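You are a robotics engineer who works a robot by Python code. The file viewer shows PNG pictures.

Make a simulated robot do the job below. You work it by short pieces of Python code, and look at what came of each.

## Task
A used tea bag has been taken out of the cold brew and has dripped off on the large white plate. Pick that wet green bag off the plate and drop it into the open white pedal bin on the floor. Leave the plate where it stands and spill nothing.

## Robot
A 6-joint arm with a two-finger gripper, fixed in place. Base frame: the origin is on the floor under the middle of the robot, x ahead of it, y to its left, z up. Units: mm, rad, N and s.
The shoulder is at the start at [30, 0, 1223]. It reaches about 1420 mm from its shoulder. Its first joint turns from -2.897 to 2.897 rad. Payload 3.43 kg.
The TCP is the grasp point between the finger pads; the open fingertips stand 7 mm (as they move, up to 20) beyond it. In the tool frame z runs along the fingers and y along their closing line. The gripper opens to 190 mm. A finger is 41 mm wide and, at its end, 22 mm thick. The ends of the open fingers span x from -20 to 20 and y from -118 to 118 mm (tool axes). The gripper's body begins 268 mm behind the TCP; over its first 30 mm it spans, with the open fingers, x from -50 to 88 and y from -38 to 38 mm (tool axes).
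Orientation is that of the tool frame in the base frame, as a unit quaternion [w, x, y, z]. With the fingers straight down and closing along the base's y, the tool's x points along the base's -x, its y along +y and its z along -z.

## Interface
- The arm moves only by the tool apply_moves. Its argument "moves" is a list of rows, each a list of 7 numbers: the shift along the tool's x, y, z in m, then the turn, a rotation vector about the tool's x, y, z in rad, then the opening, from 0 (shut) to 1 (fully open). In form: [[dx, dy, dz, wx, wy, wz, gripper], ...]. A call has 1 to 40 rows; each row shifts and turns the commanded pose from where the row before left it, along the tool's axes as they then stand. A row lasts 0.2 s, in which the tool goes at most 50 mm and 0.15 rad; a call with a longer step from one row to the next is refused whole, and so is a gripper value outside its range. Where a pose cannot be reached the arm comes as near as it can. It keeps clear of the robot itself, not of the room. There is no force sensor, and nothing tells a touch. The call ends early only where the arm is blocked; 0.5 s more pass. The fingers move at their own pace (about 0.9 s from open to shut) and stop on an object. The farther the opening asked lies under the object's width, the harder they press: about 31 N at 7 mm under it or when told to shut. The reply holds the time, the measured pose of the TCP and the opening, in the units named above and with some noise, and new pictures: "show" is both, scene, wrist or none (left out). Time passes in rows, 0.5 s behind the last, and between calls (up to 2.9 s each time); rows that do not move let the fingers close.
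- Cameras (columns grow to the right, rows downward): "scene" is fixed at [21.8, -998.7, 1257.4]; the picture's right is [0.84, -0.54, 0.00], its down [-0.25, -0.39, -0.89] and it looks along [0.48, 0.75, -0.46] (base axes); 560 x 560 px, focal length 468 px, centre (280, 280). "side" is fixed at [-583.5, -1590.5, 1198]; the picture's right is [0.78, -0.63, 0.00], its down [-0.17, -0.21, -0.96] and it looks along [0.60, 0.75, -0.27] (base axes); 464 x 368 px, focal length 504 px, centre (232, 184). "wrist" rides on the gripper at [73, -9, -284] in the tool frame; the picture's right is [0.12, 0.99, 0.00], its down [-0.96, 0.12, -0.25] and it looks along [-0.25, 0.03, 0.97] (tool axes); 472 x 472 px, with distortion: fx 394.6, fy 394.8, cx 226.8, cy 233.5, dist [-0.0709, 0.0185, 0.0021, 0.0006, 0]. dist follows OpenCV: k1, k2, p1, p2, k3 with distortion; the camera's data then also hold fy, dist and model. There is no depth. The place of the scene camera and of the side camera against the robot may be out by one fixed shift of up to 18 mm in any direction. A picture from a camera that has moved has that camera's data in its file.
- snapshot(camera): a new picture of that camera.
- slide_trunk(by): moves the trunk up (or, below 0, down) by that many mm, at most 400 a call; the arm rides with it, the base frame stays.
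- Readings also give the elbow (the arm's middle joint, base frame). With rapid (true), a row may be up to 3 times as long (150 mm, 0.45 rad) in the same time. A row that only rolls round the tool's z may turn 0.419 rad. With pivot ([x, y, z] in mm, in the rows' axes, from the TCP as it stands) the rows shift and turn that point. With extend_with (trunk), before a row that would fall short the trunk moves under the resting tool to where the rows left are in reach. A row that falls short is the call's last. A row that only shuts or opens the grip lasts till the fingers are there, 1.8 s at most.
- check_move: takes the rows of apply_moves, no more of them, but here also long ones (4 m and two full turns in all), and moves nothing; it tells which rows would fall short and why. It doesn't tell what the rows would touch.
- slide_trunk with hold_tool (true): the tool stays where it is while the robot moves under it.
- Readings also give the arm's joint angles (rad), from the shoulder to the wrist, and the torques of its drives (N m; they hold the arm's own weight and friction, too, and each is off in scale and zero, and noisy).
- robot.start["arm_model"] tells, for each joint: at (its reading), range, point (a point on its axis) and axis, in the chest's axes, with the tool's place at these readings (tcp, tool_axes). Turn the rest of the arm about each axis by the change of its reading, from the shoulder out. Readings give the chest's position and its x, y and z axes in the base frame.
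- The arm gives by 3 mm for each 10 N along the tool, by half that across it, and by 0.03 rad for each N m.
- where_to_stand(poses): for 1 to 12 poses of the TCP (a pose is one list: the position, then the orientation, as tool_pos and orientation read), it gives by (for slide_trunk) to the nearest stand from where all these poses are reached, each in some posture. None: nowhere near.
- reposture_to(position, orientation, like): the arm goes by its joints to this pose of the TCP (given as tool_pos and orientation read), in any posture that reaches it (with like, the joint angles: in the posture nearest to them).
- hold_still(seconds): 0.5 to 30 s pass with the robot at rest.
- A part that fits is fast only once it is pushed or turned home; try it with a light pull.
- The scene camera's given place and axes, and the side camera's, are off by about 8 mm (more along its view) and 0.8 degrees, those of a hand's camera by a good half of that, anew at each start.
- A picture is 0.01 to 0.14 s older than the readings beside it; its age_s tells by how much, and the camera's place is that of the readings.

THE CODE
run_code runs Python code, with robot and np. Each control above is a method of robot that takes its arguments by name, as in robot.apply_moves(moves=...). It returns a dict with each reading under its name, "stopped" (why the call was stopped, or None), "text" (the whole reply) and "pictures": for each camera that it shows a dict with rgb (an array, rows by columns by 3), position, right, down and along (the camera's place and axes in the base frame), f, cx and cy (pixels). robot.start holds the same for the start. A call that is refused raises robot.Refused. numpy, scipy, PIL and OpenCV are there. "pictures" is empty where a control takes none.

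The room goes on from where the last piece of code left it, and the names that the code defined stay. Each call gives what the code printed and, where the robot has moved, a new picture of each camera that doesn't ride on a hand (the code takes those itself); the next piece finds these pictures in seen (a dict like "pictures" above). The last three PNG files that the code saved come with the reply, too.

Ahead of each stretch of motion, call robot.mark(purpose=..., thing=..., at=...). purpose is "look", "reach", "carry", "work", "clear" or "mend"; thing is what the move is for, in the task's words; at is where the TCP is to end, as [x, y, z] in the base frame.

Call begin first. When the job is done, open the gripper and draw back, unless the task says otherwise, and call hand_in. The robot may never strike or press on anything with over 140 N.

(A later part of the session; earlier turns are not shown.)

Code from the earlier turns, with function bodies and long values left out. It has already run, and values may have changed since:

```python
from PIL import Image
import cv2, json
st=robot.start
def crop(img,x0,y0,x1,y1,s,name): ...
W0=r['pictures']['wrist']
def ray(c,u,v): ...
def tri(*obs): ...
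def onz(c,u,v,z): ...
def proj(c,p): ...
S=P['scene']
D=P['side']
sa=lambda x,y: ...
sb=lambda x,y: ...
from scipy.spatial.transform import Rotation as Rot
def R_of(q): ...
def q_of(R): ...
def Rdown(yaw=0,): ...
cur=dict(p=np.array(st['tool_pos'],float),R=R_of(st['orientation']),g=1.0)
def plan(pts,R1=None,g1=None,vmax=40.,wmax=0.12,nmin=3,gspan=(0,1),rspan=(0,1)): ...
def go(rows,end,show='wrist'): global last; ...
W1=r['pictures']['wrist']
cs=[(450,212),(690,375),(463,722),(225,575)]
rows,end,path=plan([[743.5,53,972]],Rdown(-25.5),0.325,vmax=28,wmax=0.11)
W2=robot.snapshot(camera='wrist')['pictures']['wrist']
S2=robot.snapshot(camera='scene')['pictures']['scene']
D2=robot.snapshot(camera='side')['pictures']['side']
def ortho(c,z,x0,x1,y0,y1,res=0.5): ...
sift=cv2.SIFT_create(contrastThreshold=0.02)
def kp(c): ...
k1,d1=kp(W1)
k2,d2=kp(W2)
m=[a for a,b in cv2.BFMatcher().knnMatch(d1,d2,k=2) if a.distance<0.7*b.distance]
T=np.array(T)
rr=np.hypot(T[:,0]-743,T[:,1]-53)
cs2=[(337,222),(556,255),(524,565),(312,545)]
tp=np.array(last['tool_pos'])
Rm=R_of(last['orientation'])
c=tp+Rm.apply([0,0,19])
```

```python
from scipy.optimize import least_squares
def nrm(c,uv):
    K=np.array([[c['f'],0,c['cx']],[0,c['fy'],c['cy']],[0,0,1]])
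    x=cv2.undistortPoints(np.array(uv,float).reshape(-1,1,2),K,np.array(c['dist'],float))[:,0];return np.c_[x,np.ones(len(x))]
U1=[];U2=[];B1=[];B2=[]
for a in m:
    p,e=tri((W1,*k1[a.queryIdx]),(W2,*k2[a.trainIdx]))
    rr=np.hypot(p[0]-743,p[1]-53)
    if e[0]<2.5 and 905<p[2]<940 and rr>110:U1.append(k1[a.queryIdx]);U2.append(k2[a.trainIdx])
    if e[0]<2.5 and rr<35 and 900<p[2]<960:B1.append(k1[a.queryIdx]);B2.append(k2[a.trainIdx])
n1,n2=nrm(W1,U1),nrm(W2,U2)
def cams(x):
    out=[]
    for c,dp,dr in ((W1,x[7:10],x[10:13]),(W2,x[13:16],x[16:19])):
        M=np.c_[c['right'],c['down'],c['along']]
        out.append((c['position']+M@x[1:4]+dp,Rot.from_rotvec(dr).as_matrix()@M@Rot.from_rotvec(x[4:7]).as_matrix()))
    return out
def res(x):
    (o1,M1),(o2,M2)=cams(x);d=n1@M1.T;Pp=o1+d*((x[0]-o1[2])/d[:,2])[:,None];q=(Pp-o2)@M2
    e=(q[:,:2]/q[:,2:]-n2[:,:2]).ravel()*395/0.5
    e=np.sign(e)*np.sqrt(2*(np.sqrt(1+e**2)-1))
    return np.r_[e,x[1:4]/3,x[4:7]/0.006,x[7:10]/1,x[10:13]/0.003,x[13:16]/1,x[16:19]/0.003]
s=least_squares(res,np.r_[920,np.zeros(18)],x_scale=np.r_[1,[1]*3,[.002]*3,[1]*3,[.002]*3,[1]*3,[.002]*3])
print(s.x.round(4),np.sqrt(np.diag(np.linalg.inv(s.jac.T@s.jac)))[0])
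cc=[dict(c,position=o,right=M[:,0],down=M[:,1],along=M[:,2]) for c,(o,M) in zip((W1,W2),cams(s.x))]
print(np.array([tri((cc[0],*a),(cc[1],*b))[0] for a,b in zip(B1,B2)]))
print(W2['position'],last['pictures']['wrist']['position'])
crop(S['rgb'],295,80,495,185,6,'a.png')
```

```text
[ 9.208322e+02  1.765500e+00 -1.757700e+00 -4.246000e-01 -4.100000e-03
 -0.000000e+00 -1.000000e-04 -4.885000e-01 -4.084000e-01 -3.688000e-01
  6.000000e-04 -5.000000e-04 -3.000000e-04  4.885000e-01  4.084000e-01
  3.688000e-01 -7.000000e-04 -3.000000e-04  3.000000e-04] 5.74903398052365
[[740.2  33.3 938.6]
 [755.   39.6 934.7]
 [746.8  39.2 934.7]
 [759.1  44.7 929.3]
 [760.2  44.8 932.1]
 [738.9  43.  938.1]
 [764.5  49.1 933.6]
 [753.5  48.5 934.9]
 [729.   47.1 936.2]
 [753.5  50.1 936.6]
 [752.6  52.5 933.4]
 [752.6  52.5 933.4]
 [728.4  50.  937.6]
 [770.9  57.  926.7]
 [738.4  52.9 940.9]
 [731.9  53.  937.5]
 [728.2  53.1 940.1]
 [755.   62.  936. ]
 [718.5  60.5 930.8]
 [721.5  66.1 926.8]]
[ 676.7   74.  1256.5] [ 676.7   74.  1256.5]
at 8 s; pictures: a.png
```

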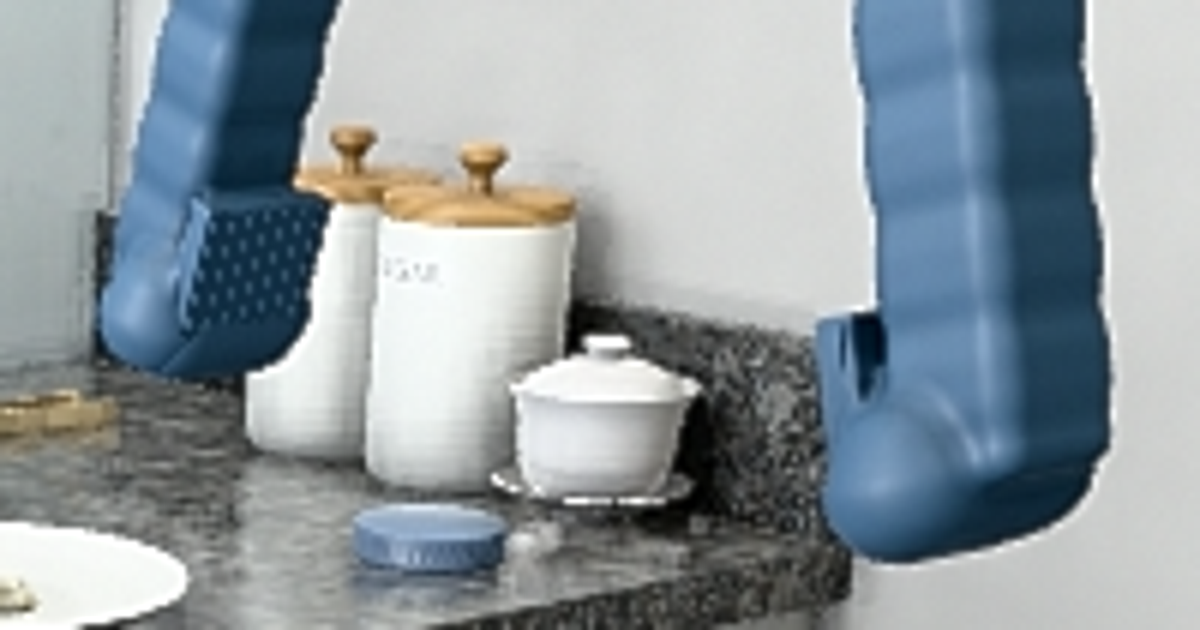

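```python
rows,end,path=plan([[739,55.2,938]],None,None,vmax=12)
print(len(rows))
robot.mark(purpose='reach',thing='wet green tea bag on the plate',at=[739,55.2,938])
r=go(rows,end)
def look():
    W=robot.snapshot(camera='wrist')['pictures']['wrist']
    Sx=robot.snapshot(camera='scene')['pictures']['scene']
    rr=robot.snapshot(camera='side');Dx=rr['pictures']['side']
    crop(W['rgb'],136,136,336,336,5,'c.png')
    crop(Sx['rgb'],250,130,330,195,12,'a.png')
    crop(Dx['rgb'],205,75,265,120,16,'b.png')
    return W,Sx,Dx
W3,S3,D3=look()
```

```text
6
time_s: 9.2
tool_pos: [738.5, 55.3, 938.4]
orientation: [0.0, 0.221, 0.975, 0.0]
width: 62.1
joint angles: [-0.077, 0.667, 0.0, 1.735, 0.002, 0.742, 0.524]
joint torques: [1.09, -42.03, 2.04, -10.61, -0.05, -0.28, -0.33]
elbow: [416.9, 28.2, 1645.1]
joints allow a turn about the tool's z of: [2.443, -3.491]
trunk travel left (down, up): [-200.0, 240.0]
chest position: [1.3, 0.0, 1221.5]
chest axes: [[1.0, 0.0, -0.0009], [0.0, 1.0, -0.0001], [0.0009, 0.0001, 1.0]]
at 9 s; pictures: scene, side, c.png, a.png, b.png
```

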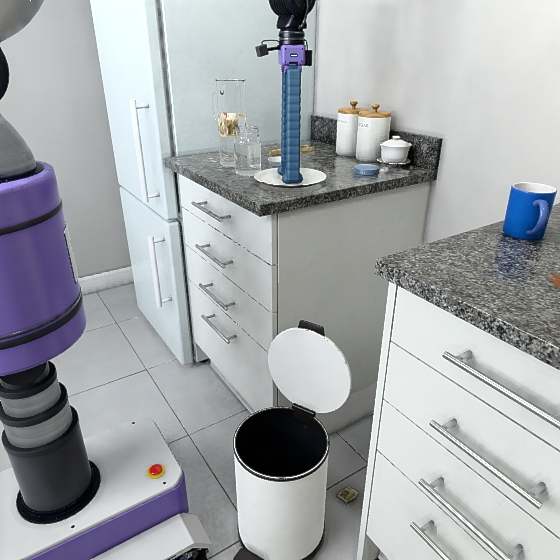

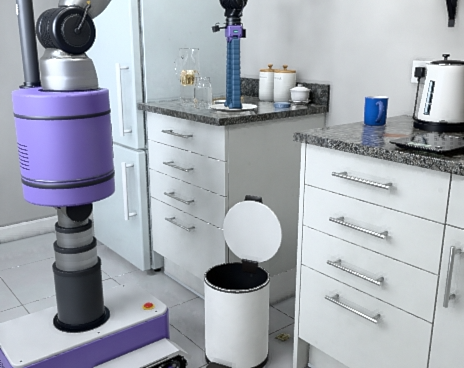

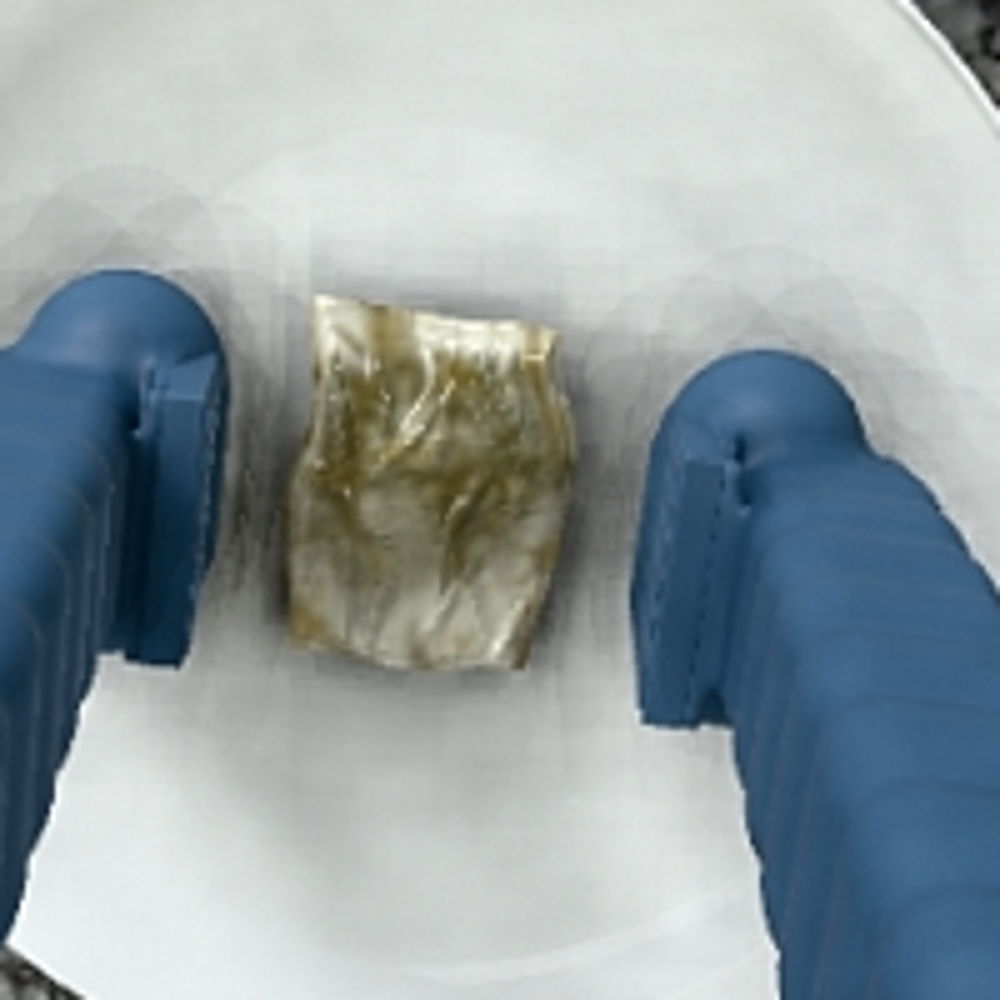

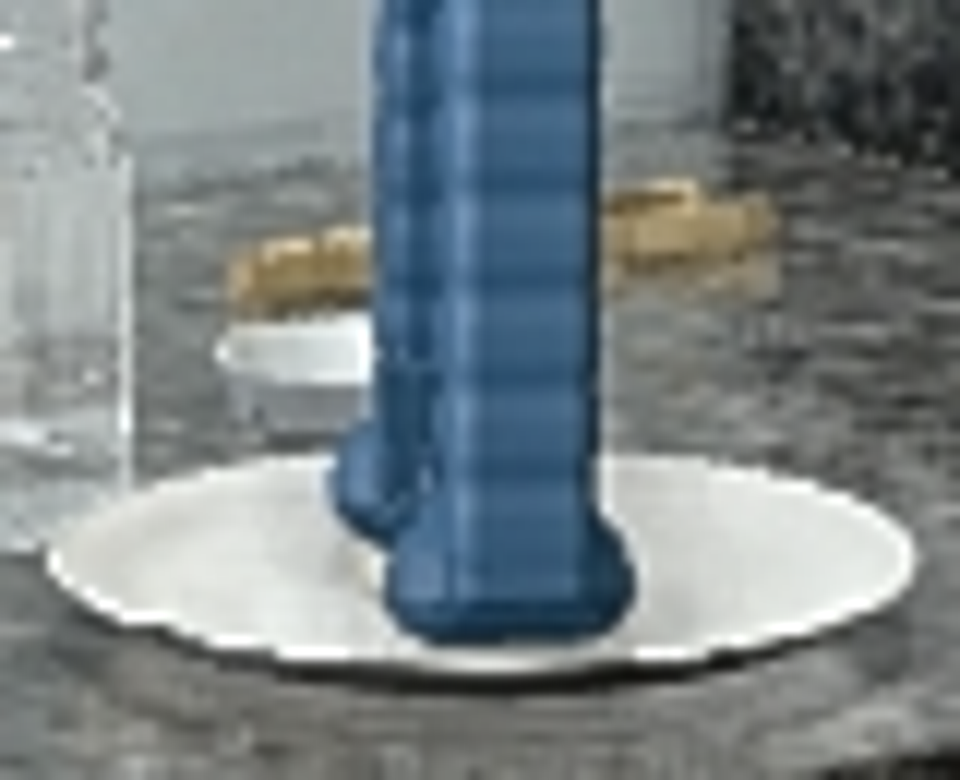

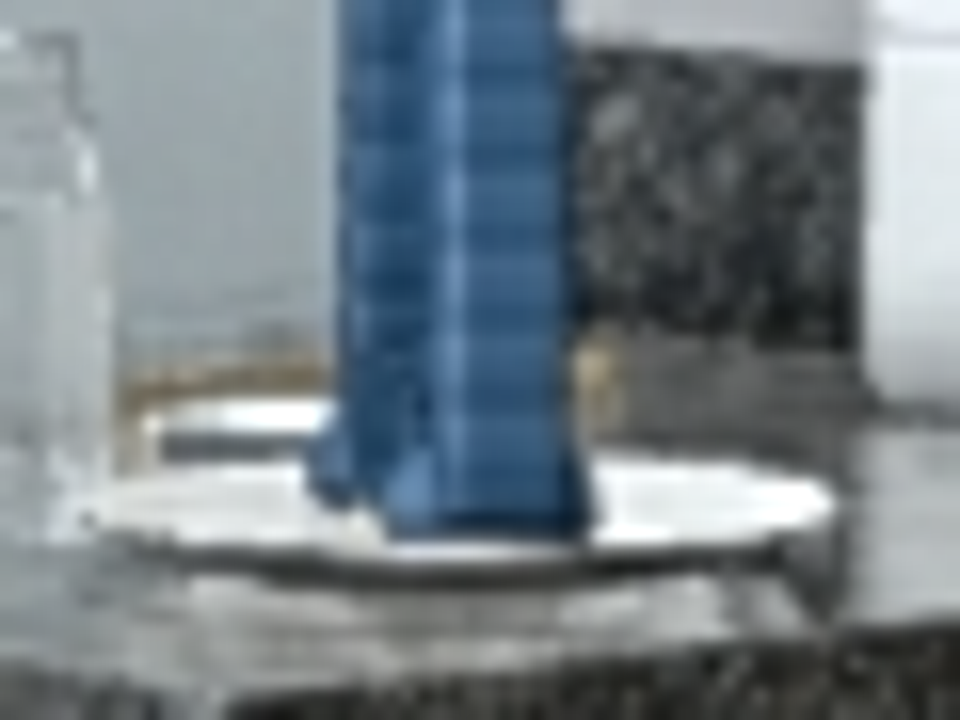

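```python
robot.mark(purpose='reach',thing='wet green tea bag on the plate',at=[739,55.2,935])
rows=[[0,0,0.002,0,0,0,0.29],[0,0,0.001,0,0,0,0.25],[0,0,0,0,0,0,0.21],[0,0,0,0,0,0,0.17],[0,0,0,0,0,0,0.17]]
r=go(rows,dict(p=cur['p']-[0,0,3],g=0.17))
W4,S4,D4=look()
```

```text
time_s: 10.5
tool_pos: [738.6, 55.0, 935.7]
orientation: [-0.001, 0.221, 0.975, 0.0]
width: 31.6
joint angles: [-0.077, 0.67, 0.0, 1.737, 0.002, 0.737, 0.522]
joint torques: [-0.14, -39.71, 1.74, -9.9, 0.34, -0.27, -0.29]
elbow: [418.2, 28.2, 1645.2]
joints allow a turn about the tool's z of: [2.443, -3.491]
trunk travel left (down, up): [-200.0, 240.0]
chest position: [1.2, -0.1, 1221.5]
chest axes: [[1.0, 0.0, -0.0008], [0.0, 1.0, 0.0], [0.0008, 0.0, 1.0]]
at 11 s; pictures: scene, side, c.png, a.png, b.png
```

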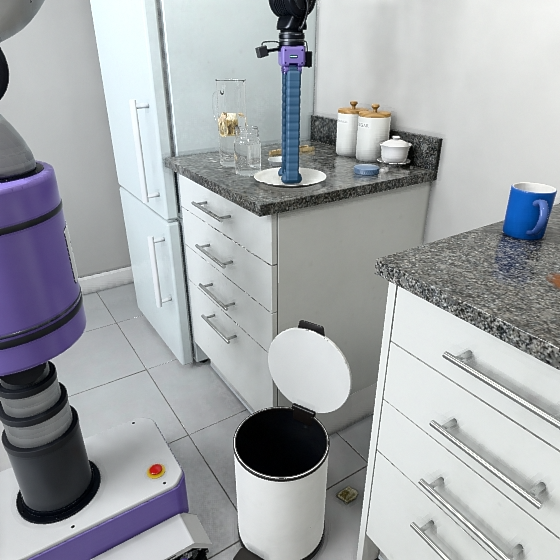

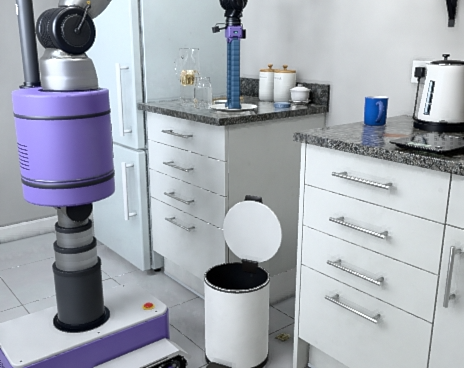

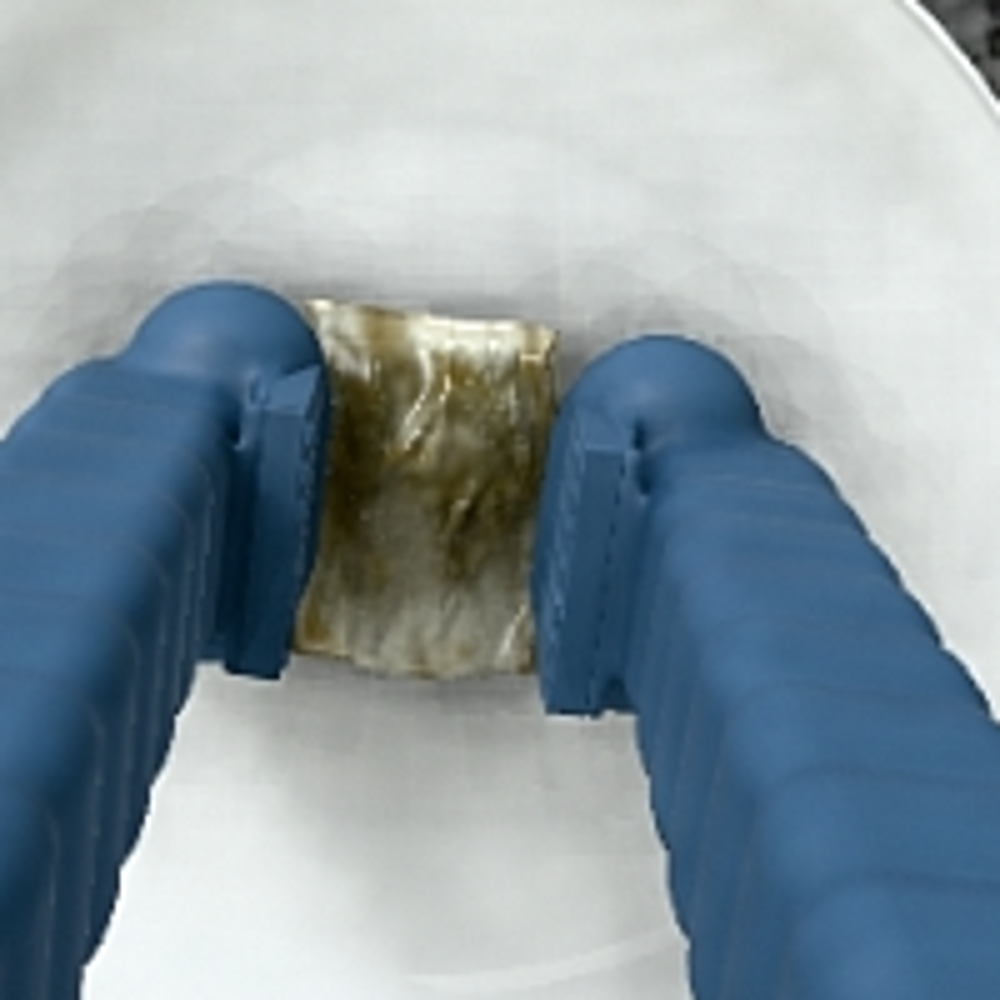

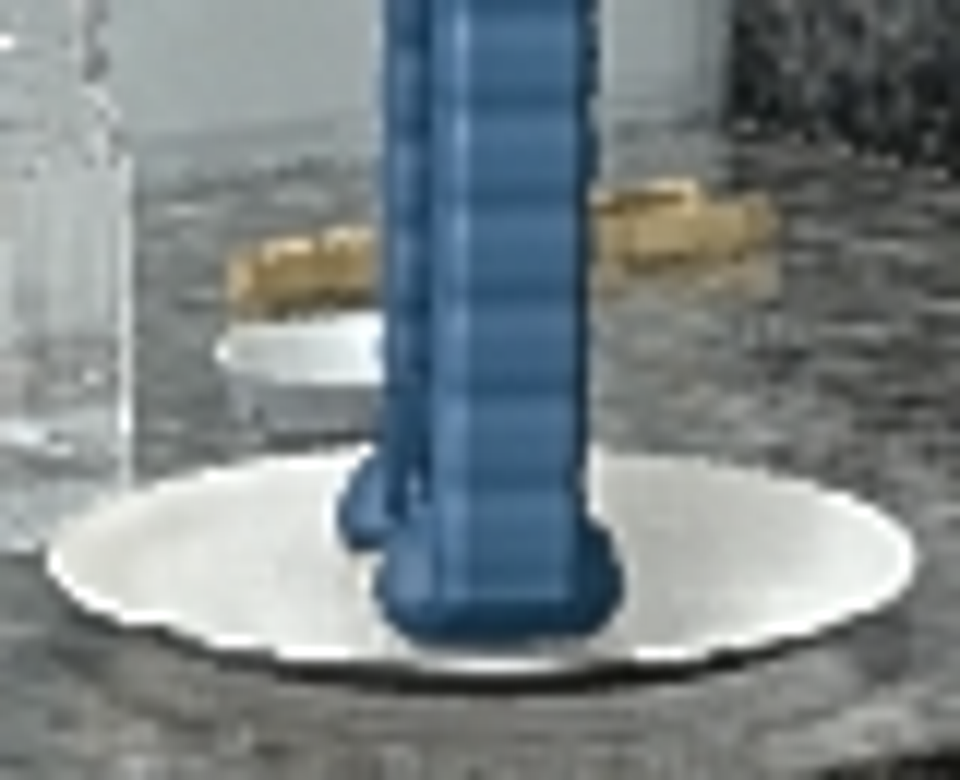

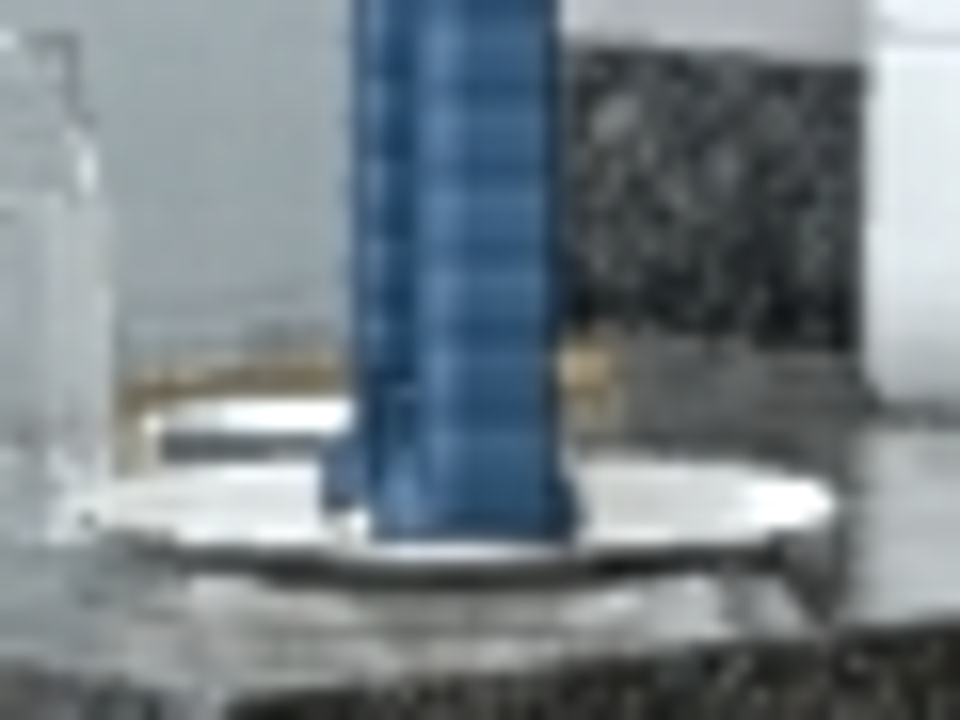

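```python
robot.mark(purpose='reach',thing='wet green tea bag on the plate',at=[739,55.2,934])
rows=[[0,0,0.001,0,0,0,0.145],[0,0,0,0,0,0,0.115],[0,0,0,0,0,0,0.09],[0,0,0,0,0,0,0.09]]
r=go(rows,dict(p=cur['p']-[0,0,1],g=0.09))
W5,S5,D5=look()
```

```text
time_s: 11.8
tool_pos: [738.9, 55.5, 935.6]
orientation: [-0.001, 0.221, 0.975, 0.0]
width: 15.5
joint angles: [-0.077, 0.67, 0.0, 1.735, 0.002, 0.738, 0.524]
joint torques: [1.75, -39.82, 1.85, -10.61, -0.11, -0.65, -0.37]
elbow: [418.2, 30.7, 1641.3]
joints allow a turn about the tool's z of: [2.443, -3.491]
trunk travel left (down, up): [-200.0, 240.0]
chest position: [1.1, 0.0, 1221.5]
chest axes: [[1.0, 0.0, -0.0007], [0.0, 1.0, 0.0], [0.0007, 0.0, 1.0]]
at 12 s; pictures: scene, side, c.png, a.png, b.png
```

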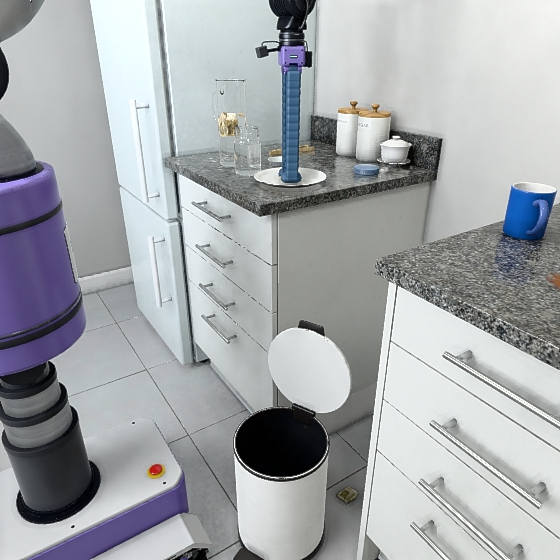

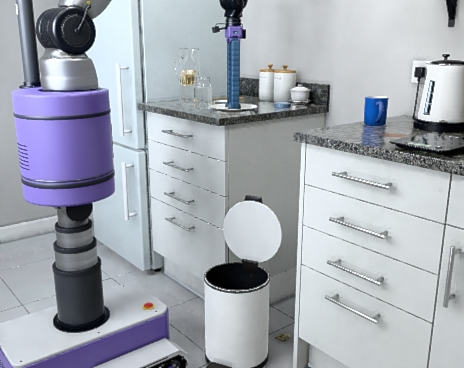

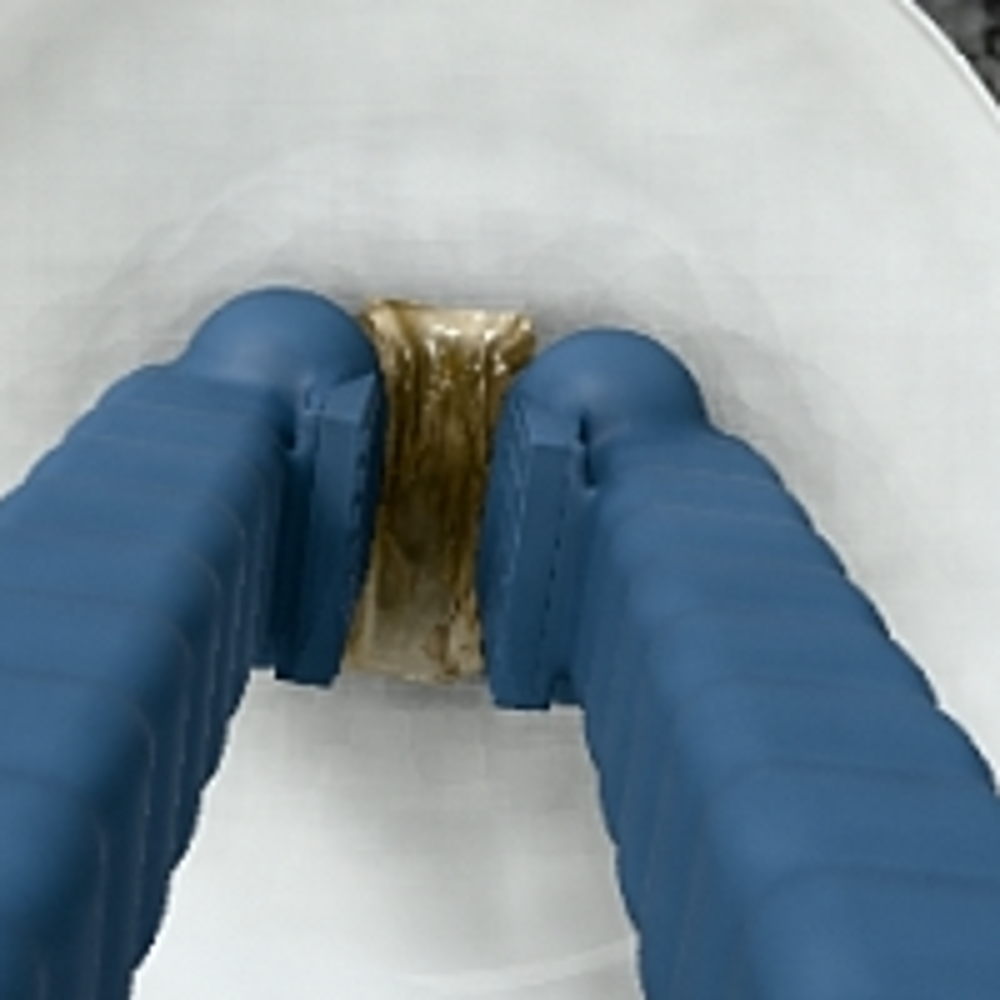

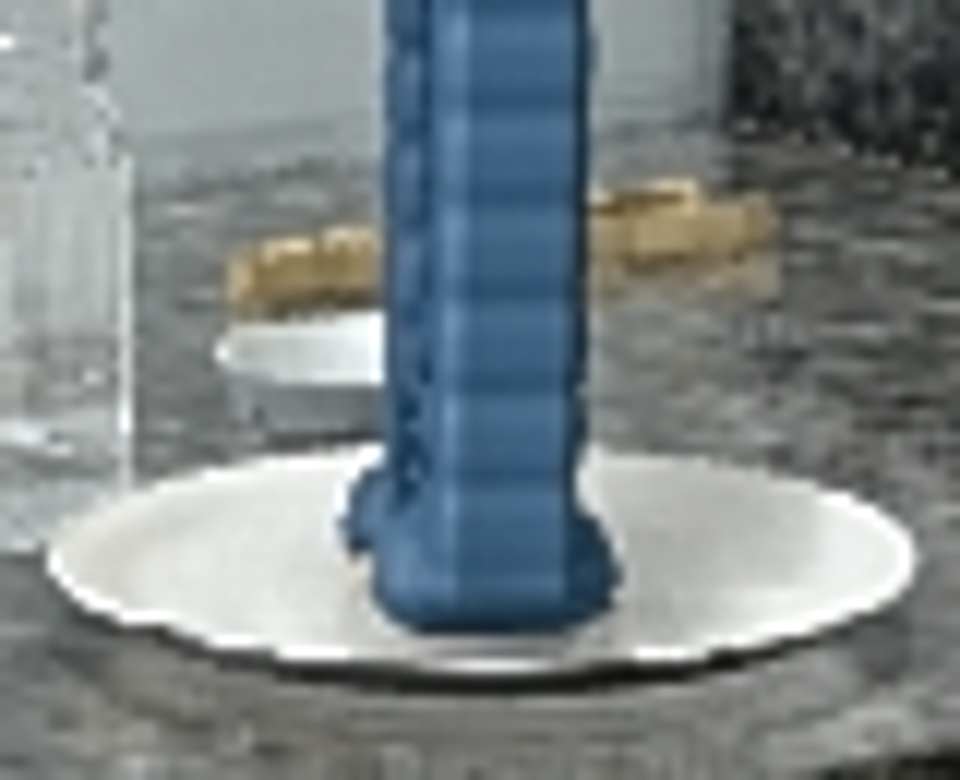

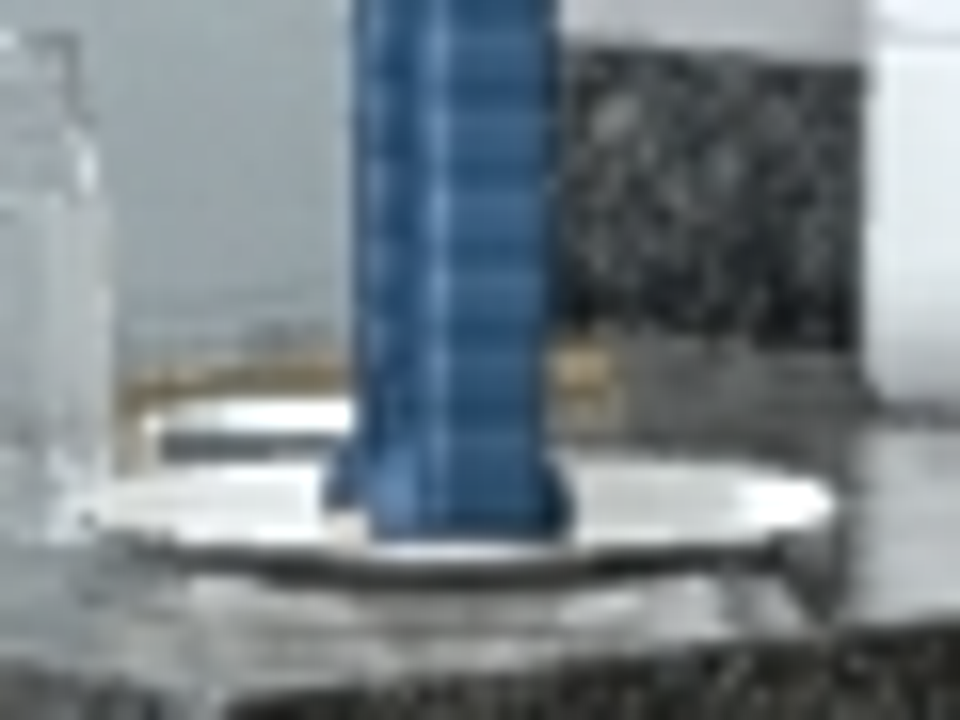

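```python
robot.mark(purpose='carry',thing='wet green tea bag',at=[739,55.2,1000])
cur['g']=0.055
rows,end,path=plan([[739,55.2,1000]],None,None,vmax=20)
rows=[[0,0,0,0,0,0,0.055]]*2+rows
r=go(rows,end)
W6,S6,D6=look()
```

```text
time_s: 13.9
tool_pos: [737.9, 54.2, 999.7]
orientation: [-0.001, 0.221, 0.975, 0.0]
width: 9.2
joint angles: [-0.077, 0.599, 0.0, 1.695, 0.002, 0.848, 0.522]
joint torques: [1.49, -40.09, 1.71, -11.92, 0.04, -0.16, -0.37]
elbow: [389.5, 29.5, 1667.1]
joints allow a turn about the tool's z of: [2.443, -3.491]
trunk travel left (down, up): [-200.0, 240.0]
chest position: [1.3, 0.0, 1221.5]
chest axes: [[1.0, 0.0, -0.0009], [0.0, 1.0, 0.0], [0.0009, 0.0, 1.0]]
at 14 s; pictures: scene, side, c.png, a.png, b.png
```

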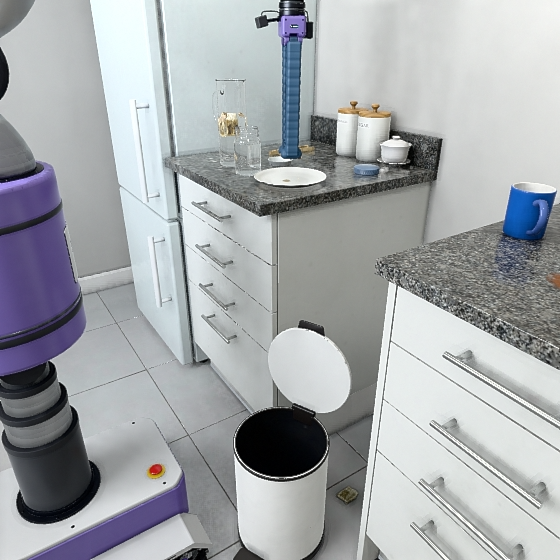

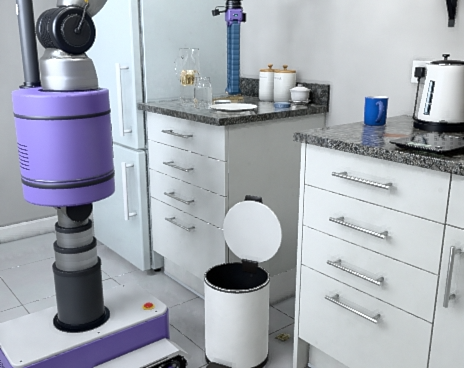

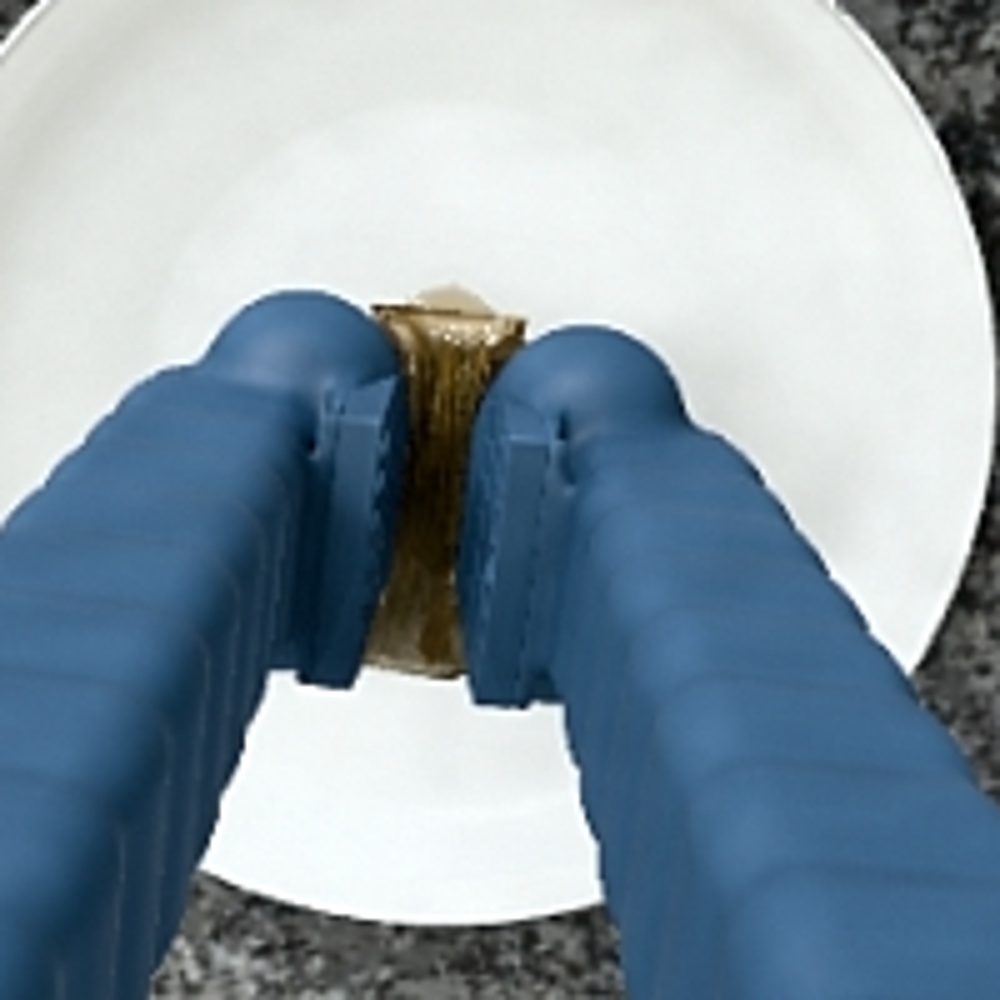

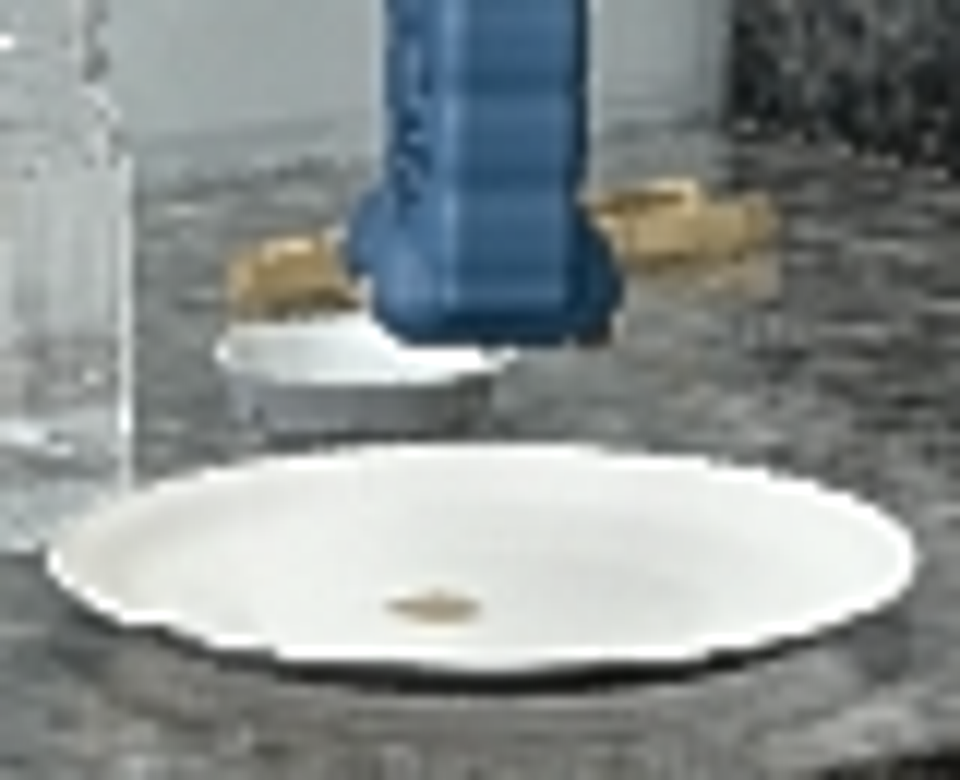

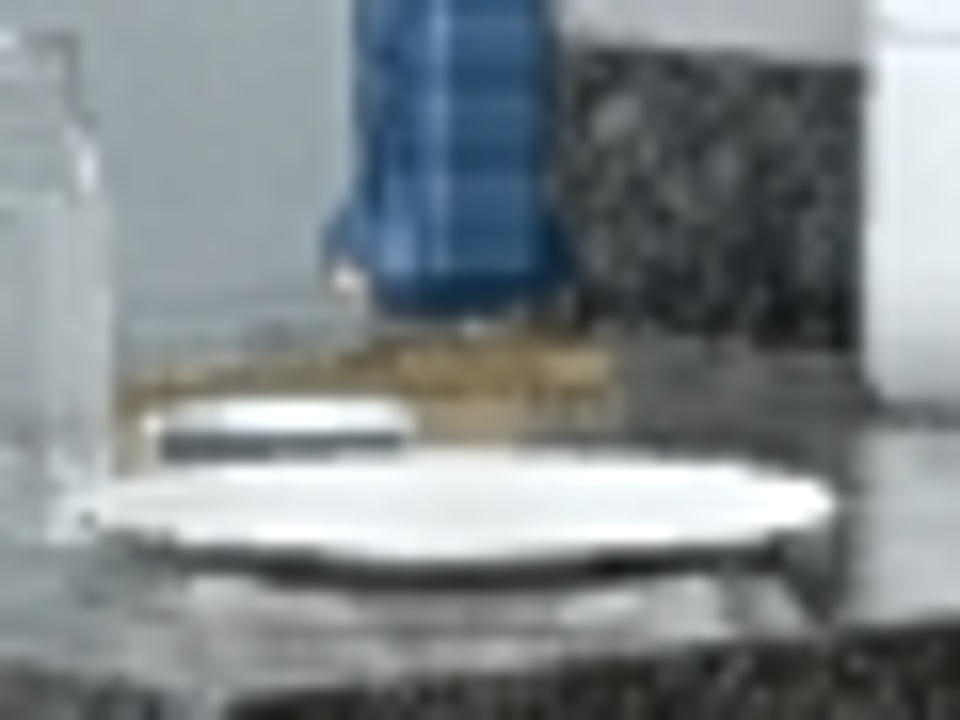

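```python
robot.hold_still(seconds=1.0)
W7=robot.snapshot(camera='wrist')['pictures']['wrist'];S7=robot.snapshot(camera='scene')['pictures']['scene']
im=np.hstack([np.vstack([cv2.resize(w['rgb'][180:280,175:275],None,fx=5,fy=5,interpolation=cv2.INTER_CUBIC),cv2.resize(s_['rgb'][145:195,265:315],None,fx=10,fy=10,interpolation=cv2.INTER_CUBIC)]) for w,s_ in ((W6,S6),(W7,S7))])
Image.fromarray(im).save('a.png')
print('lid tab',tri((S,311.5,322),(W1,209/2,243/2)),tri((D,253.5,196),(W1,209/2,243/2)))
for c,pts in ((W0,[(581,385),(758,375),(668,290),(660,469)]),(W1,[(127,125),(222,25),(324,105),(165,217)])):
    Q=np.array([onz(c,u/2,v/2,348) for u,v in pts])[:,:2]
    sol=np.linalg.lstsq(np.c_[2*Q,np.ones(4)],(Q**2).sum(1),rcond=None)[0];print('rim',sol[:2],np.sqrt(sol[2]+sol[:2]@sol[:2]))
rows,end,path=plan([[610,-115,1005],[510,-245,920],[492,-266,720],[492,-266,395]],None,None,vmax=42)
print(len(rows),robot.check_move(moves=rows)['text']);print(path.round())
am=st['arm_model']
def fk(q):
    pts=[np.array(p,float) for p in am['point']]+[np.array(am['tcp'],float)];ax=[np.array(a,float) for a in am['axis']];T=np.array(am['tool_axes'],float)
    for i in range(7):
        if np.linalg.norm(ax[i])<.5: continue
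        Rr=Rot.from_rotvec(ax[i]*(q[i]-am['at'][i]))
        for j in range(i+1,8): pts[j]=pts[i]+Rr.apply(pts[j]-pts[i])
        for j in range(i+1,7): ax[j]=Rr.apply(ax[j])
        T=Rr.apply(T)
    return np.array(pts)+[1,0,1221.5],T
q=np.array(last['joint angles'])
for p in path[[8,14,20,-1]]:
    s=least_squares(lambda q:np.r_[fk(q)[0][-1]-p,300*(fk(q)[1]-cur['R'].as_matrix().T).ravel(),q[2]],q);q=s.x
    print(q.round(2),fk(q)[0][[3,4,5,7]].round().tolist())
```

```text
lid tab (array([ 634.5, -193.3,  615.8]), [1.3, 1.3]) (array([ 639.6, -194.6,  625.3]), [5.3, 5.3])
rim [ 502.59630886 -259.75962448] 122.52867109395986
rim [ 505.46038813 -261.04719429] 125.52171028826763
29 every row is in reach
[[ 735.   49. 1000.]
 [ 721.   32. 1002.]
 [ 700.    3. 1003.]
 [ 678.  -25. 1004.]
 [ 657.  -53. 1005.]
 [ 637.  -80. 1005.]
 [ 617. -106. 1005.]
 [ 596. -133. 1003.]
 [ 573. -163.  993.]
 [ 550. -193.  977.]
 [ 530. -219.  957.]
 [ 515. -238.  934.]
 [ 508. -247.  912.]
 [ 503. -253.  884.]
 [ 499. -258.  850.]
 [ 496. -262.  812.]
 [ 493. -264.  774.]
 [ 492. -266.  736.]
 [ 492. -266.  701.]
 [ 492. -266.  667.]
 [ 492. -266.  632.]
 [ 492. -266.  597.]
 [ 492. -266.  562.]
 [ 492. -266.  528.]
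 [ 492. -266.  493.]
 [ 492. -266.  458.]
 [ 492. -266.  423.]
 [ 492. -266.  402.]
 [ 492. -266.  395.]]
[ 0.29  0.42  0.    2.08 -0.    0.64  0.15] [[292.0, -79.0, 1725.0], [405.0, -113.0, 1642.0], [573.0, -163.0, 1408.0], [573.0, -163.0, 993.0]]
[ 0.5   0.62 -0.    2.23 -0.    0.3  -0.06] [[351.0, -176.0, 1663.0], [424.0, -217.0, 1544.0], [499.0, -258.0, 1265.0], [499.0, -258.0, 850.0]]
[ 0.52  1.03 -0.    2.17  0.   -0.05 -0.08] [[473.0, -255.0, 1479.0], [506.0, -274.0, 1339.0], [492.0, -266.0, 1047.0], [492.0, -266.0, 632.0]]
[ 0.52  1.46  0.    1.87  0.   -0.19 -0.08] [[525.0, -285.0, 1241.0], [541.0, -294.0, 1097.0], [492.0, -266.0, 810.0], [492.0, -266.0, 395.0]]
at 16 s; pictures: scene, side, a.png
```

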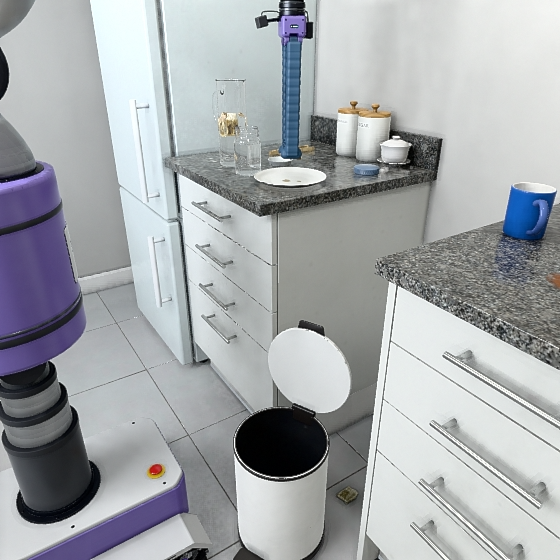

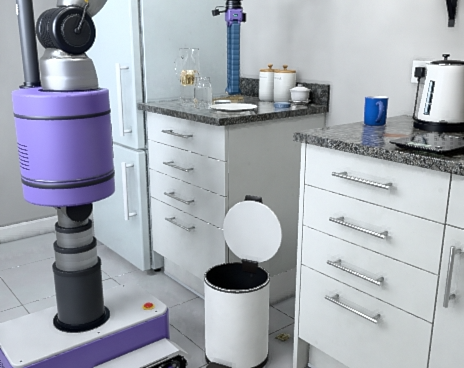

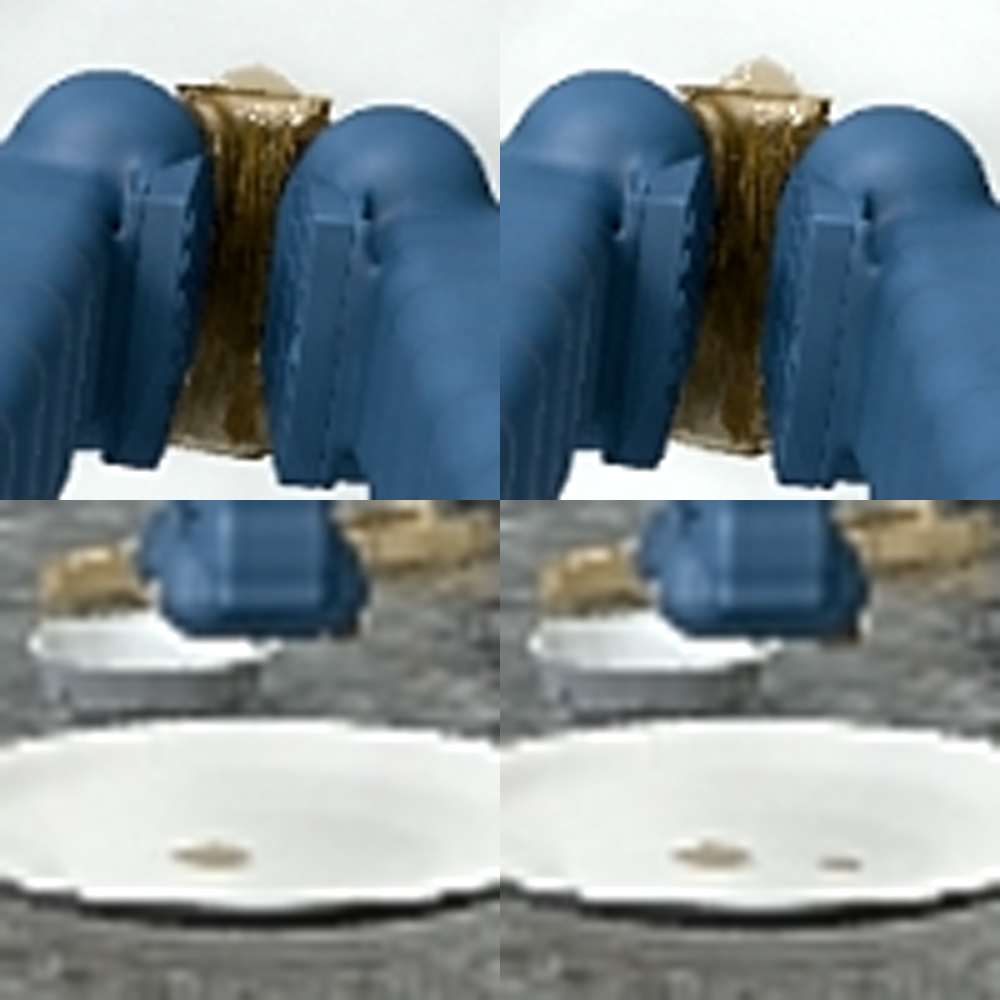

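```python
def spot(Sx):
    a=Sx['rgb'][176:185,278:304].astype(float);return round(float(np.clip(a[...,0]-a[...,2]-8,0,None).sum()))
fr=[(W7,S7)];print(spot(S6),spot(S7))
for i in range(3):
    h=robot.hold_still(seconds=2.0)
    w=robot.snapshot(camera='wrist')['pictures']['wrist'];s_=robot.snapshot(camera='scene')['pictures']['scene'];fr.append((w,s_));print(h['time_s'],h['width'],spot(s_))
def strip(fr):
    Image.fromarray(np.hstack([np.vstack([cv2.resize(w['rgb'][180:280,175:275],None,fx=4,fy=4,interpolation=cv2.INTER_CUBIC),cv2.resize(s_['rgb'][145:195,265:315],None,fx=8,fy=8,interpolation=cv2.INTER_CUBIC)]) for w,s_ in fr])).save('a.png')
strip(fr)
```

```text
214 238
17.7 9.2 296
19.7 9.2 376
21.8 9.2 411
at 22 s; pictures: scene, side, a.png
```

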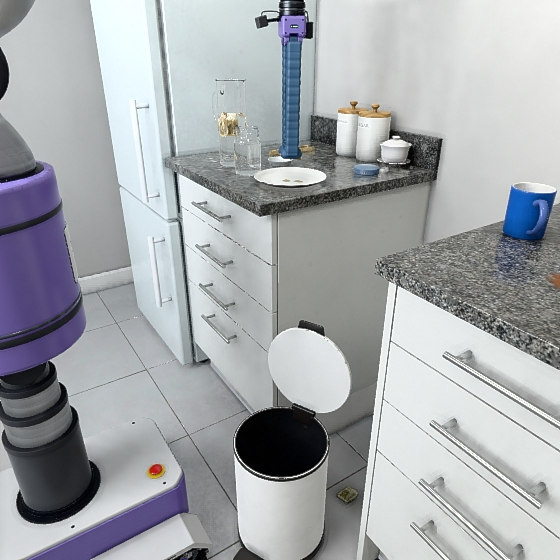

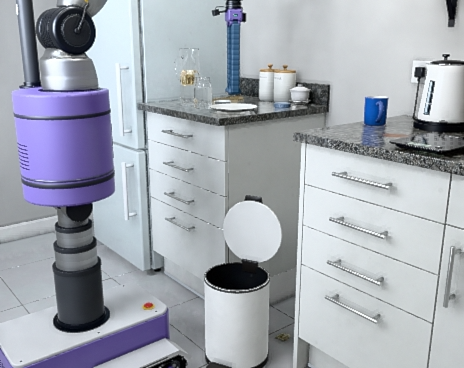

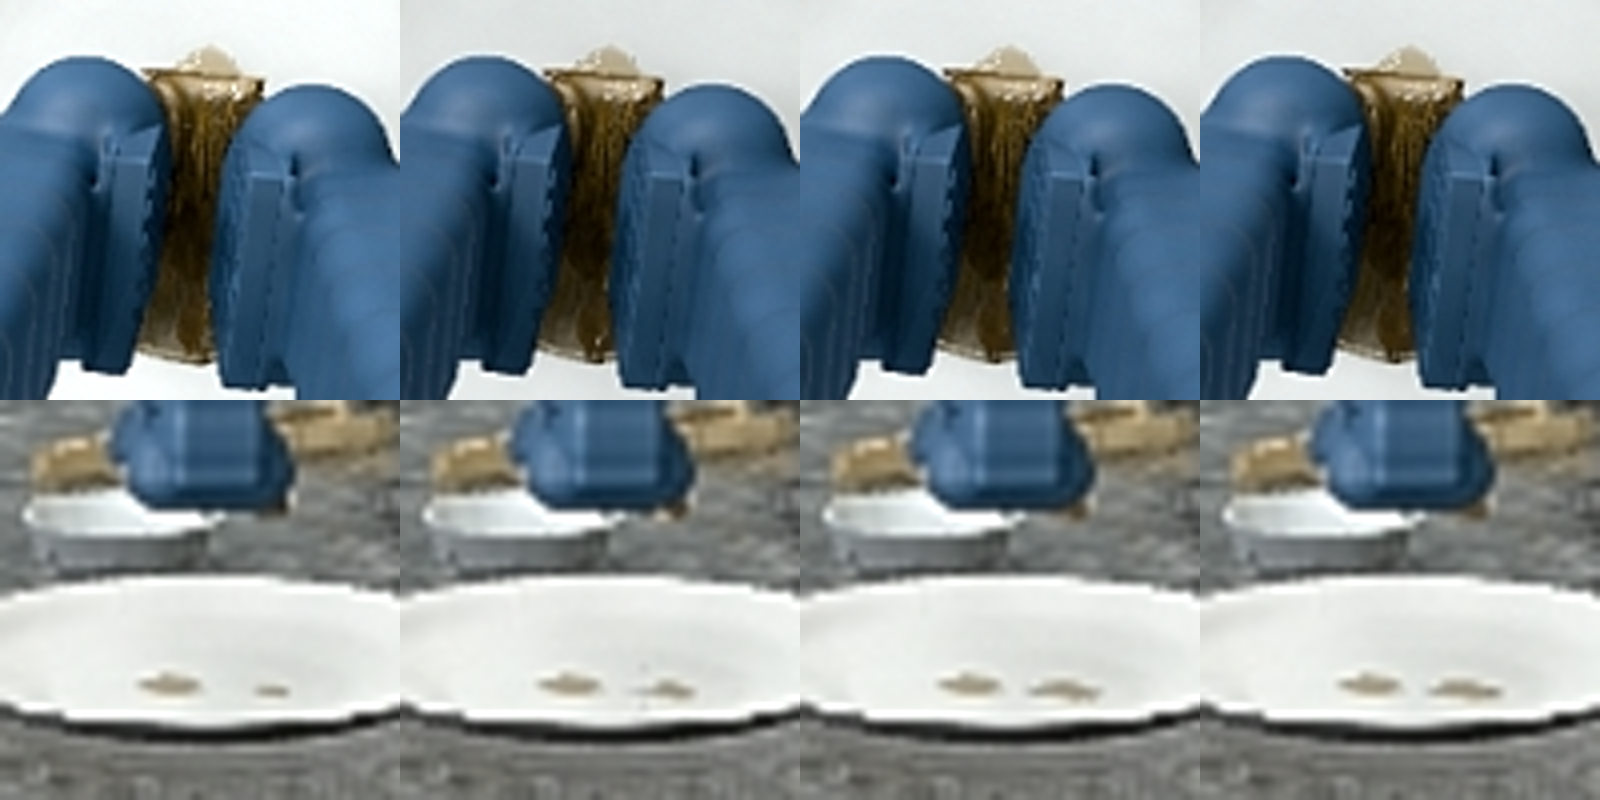

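```python
fr=[fr[-1]]
for i in range(3):
    h=robot.hold_still(seconds=2.5)
    w=robot.snapshot(camera='wrist')['pictures']['wrist'];s_=robot.snapshot(camera='scene')['pictures']['scene'];fr.append((w,s_));print(h['time_s'],h['width'],spot(s_))
strip(fr)
```

```text
24.2 9.2 437
26.8 9.2 490
29.3 9.2 501
at 29 s; pictures: scene, side, a.png
```

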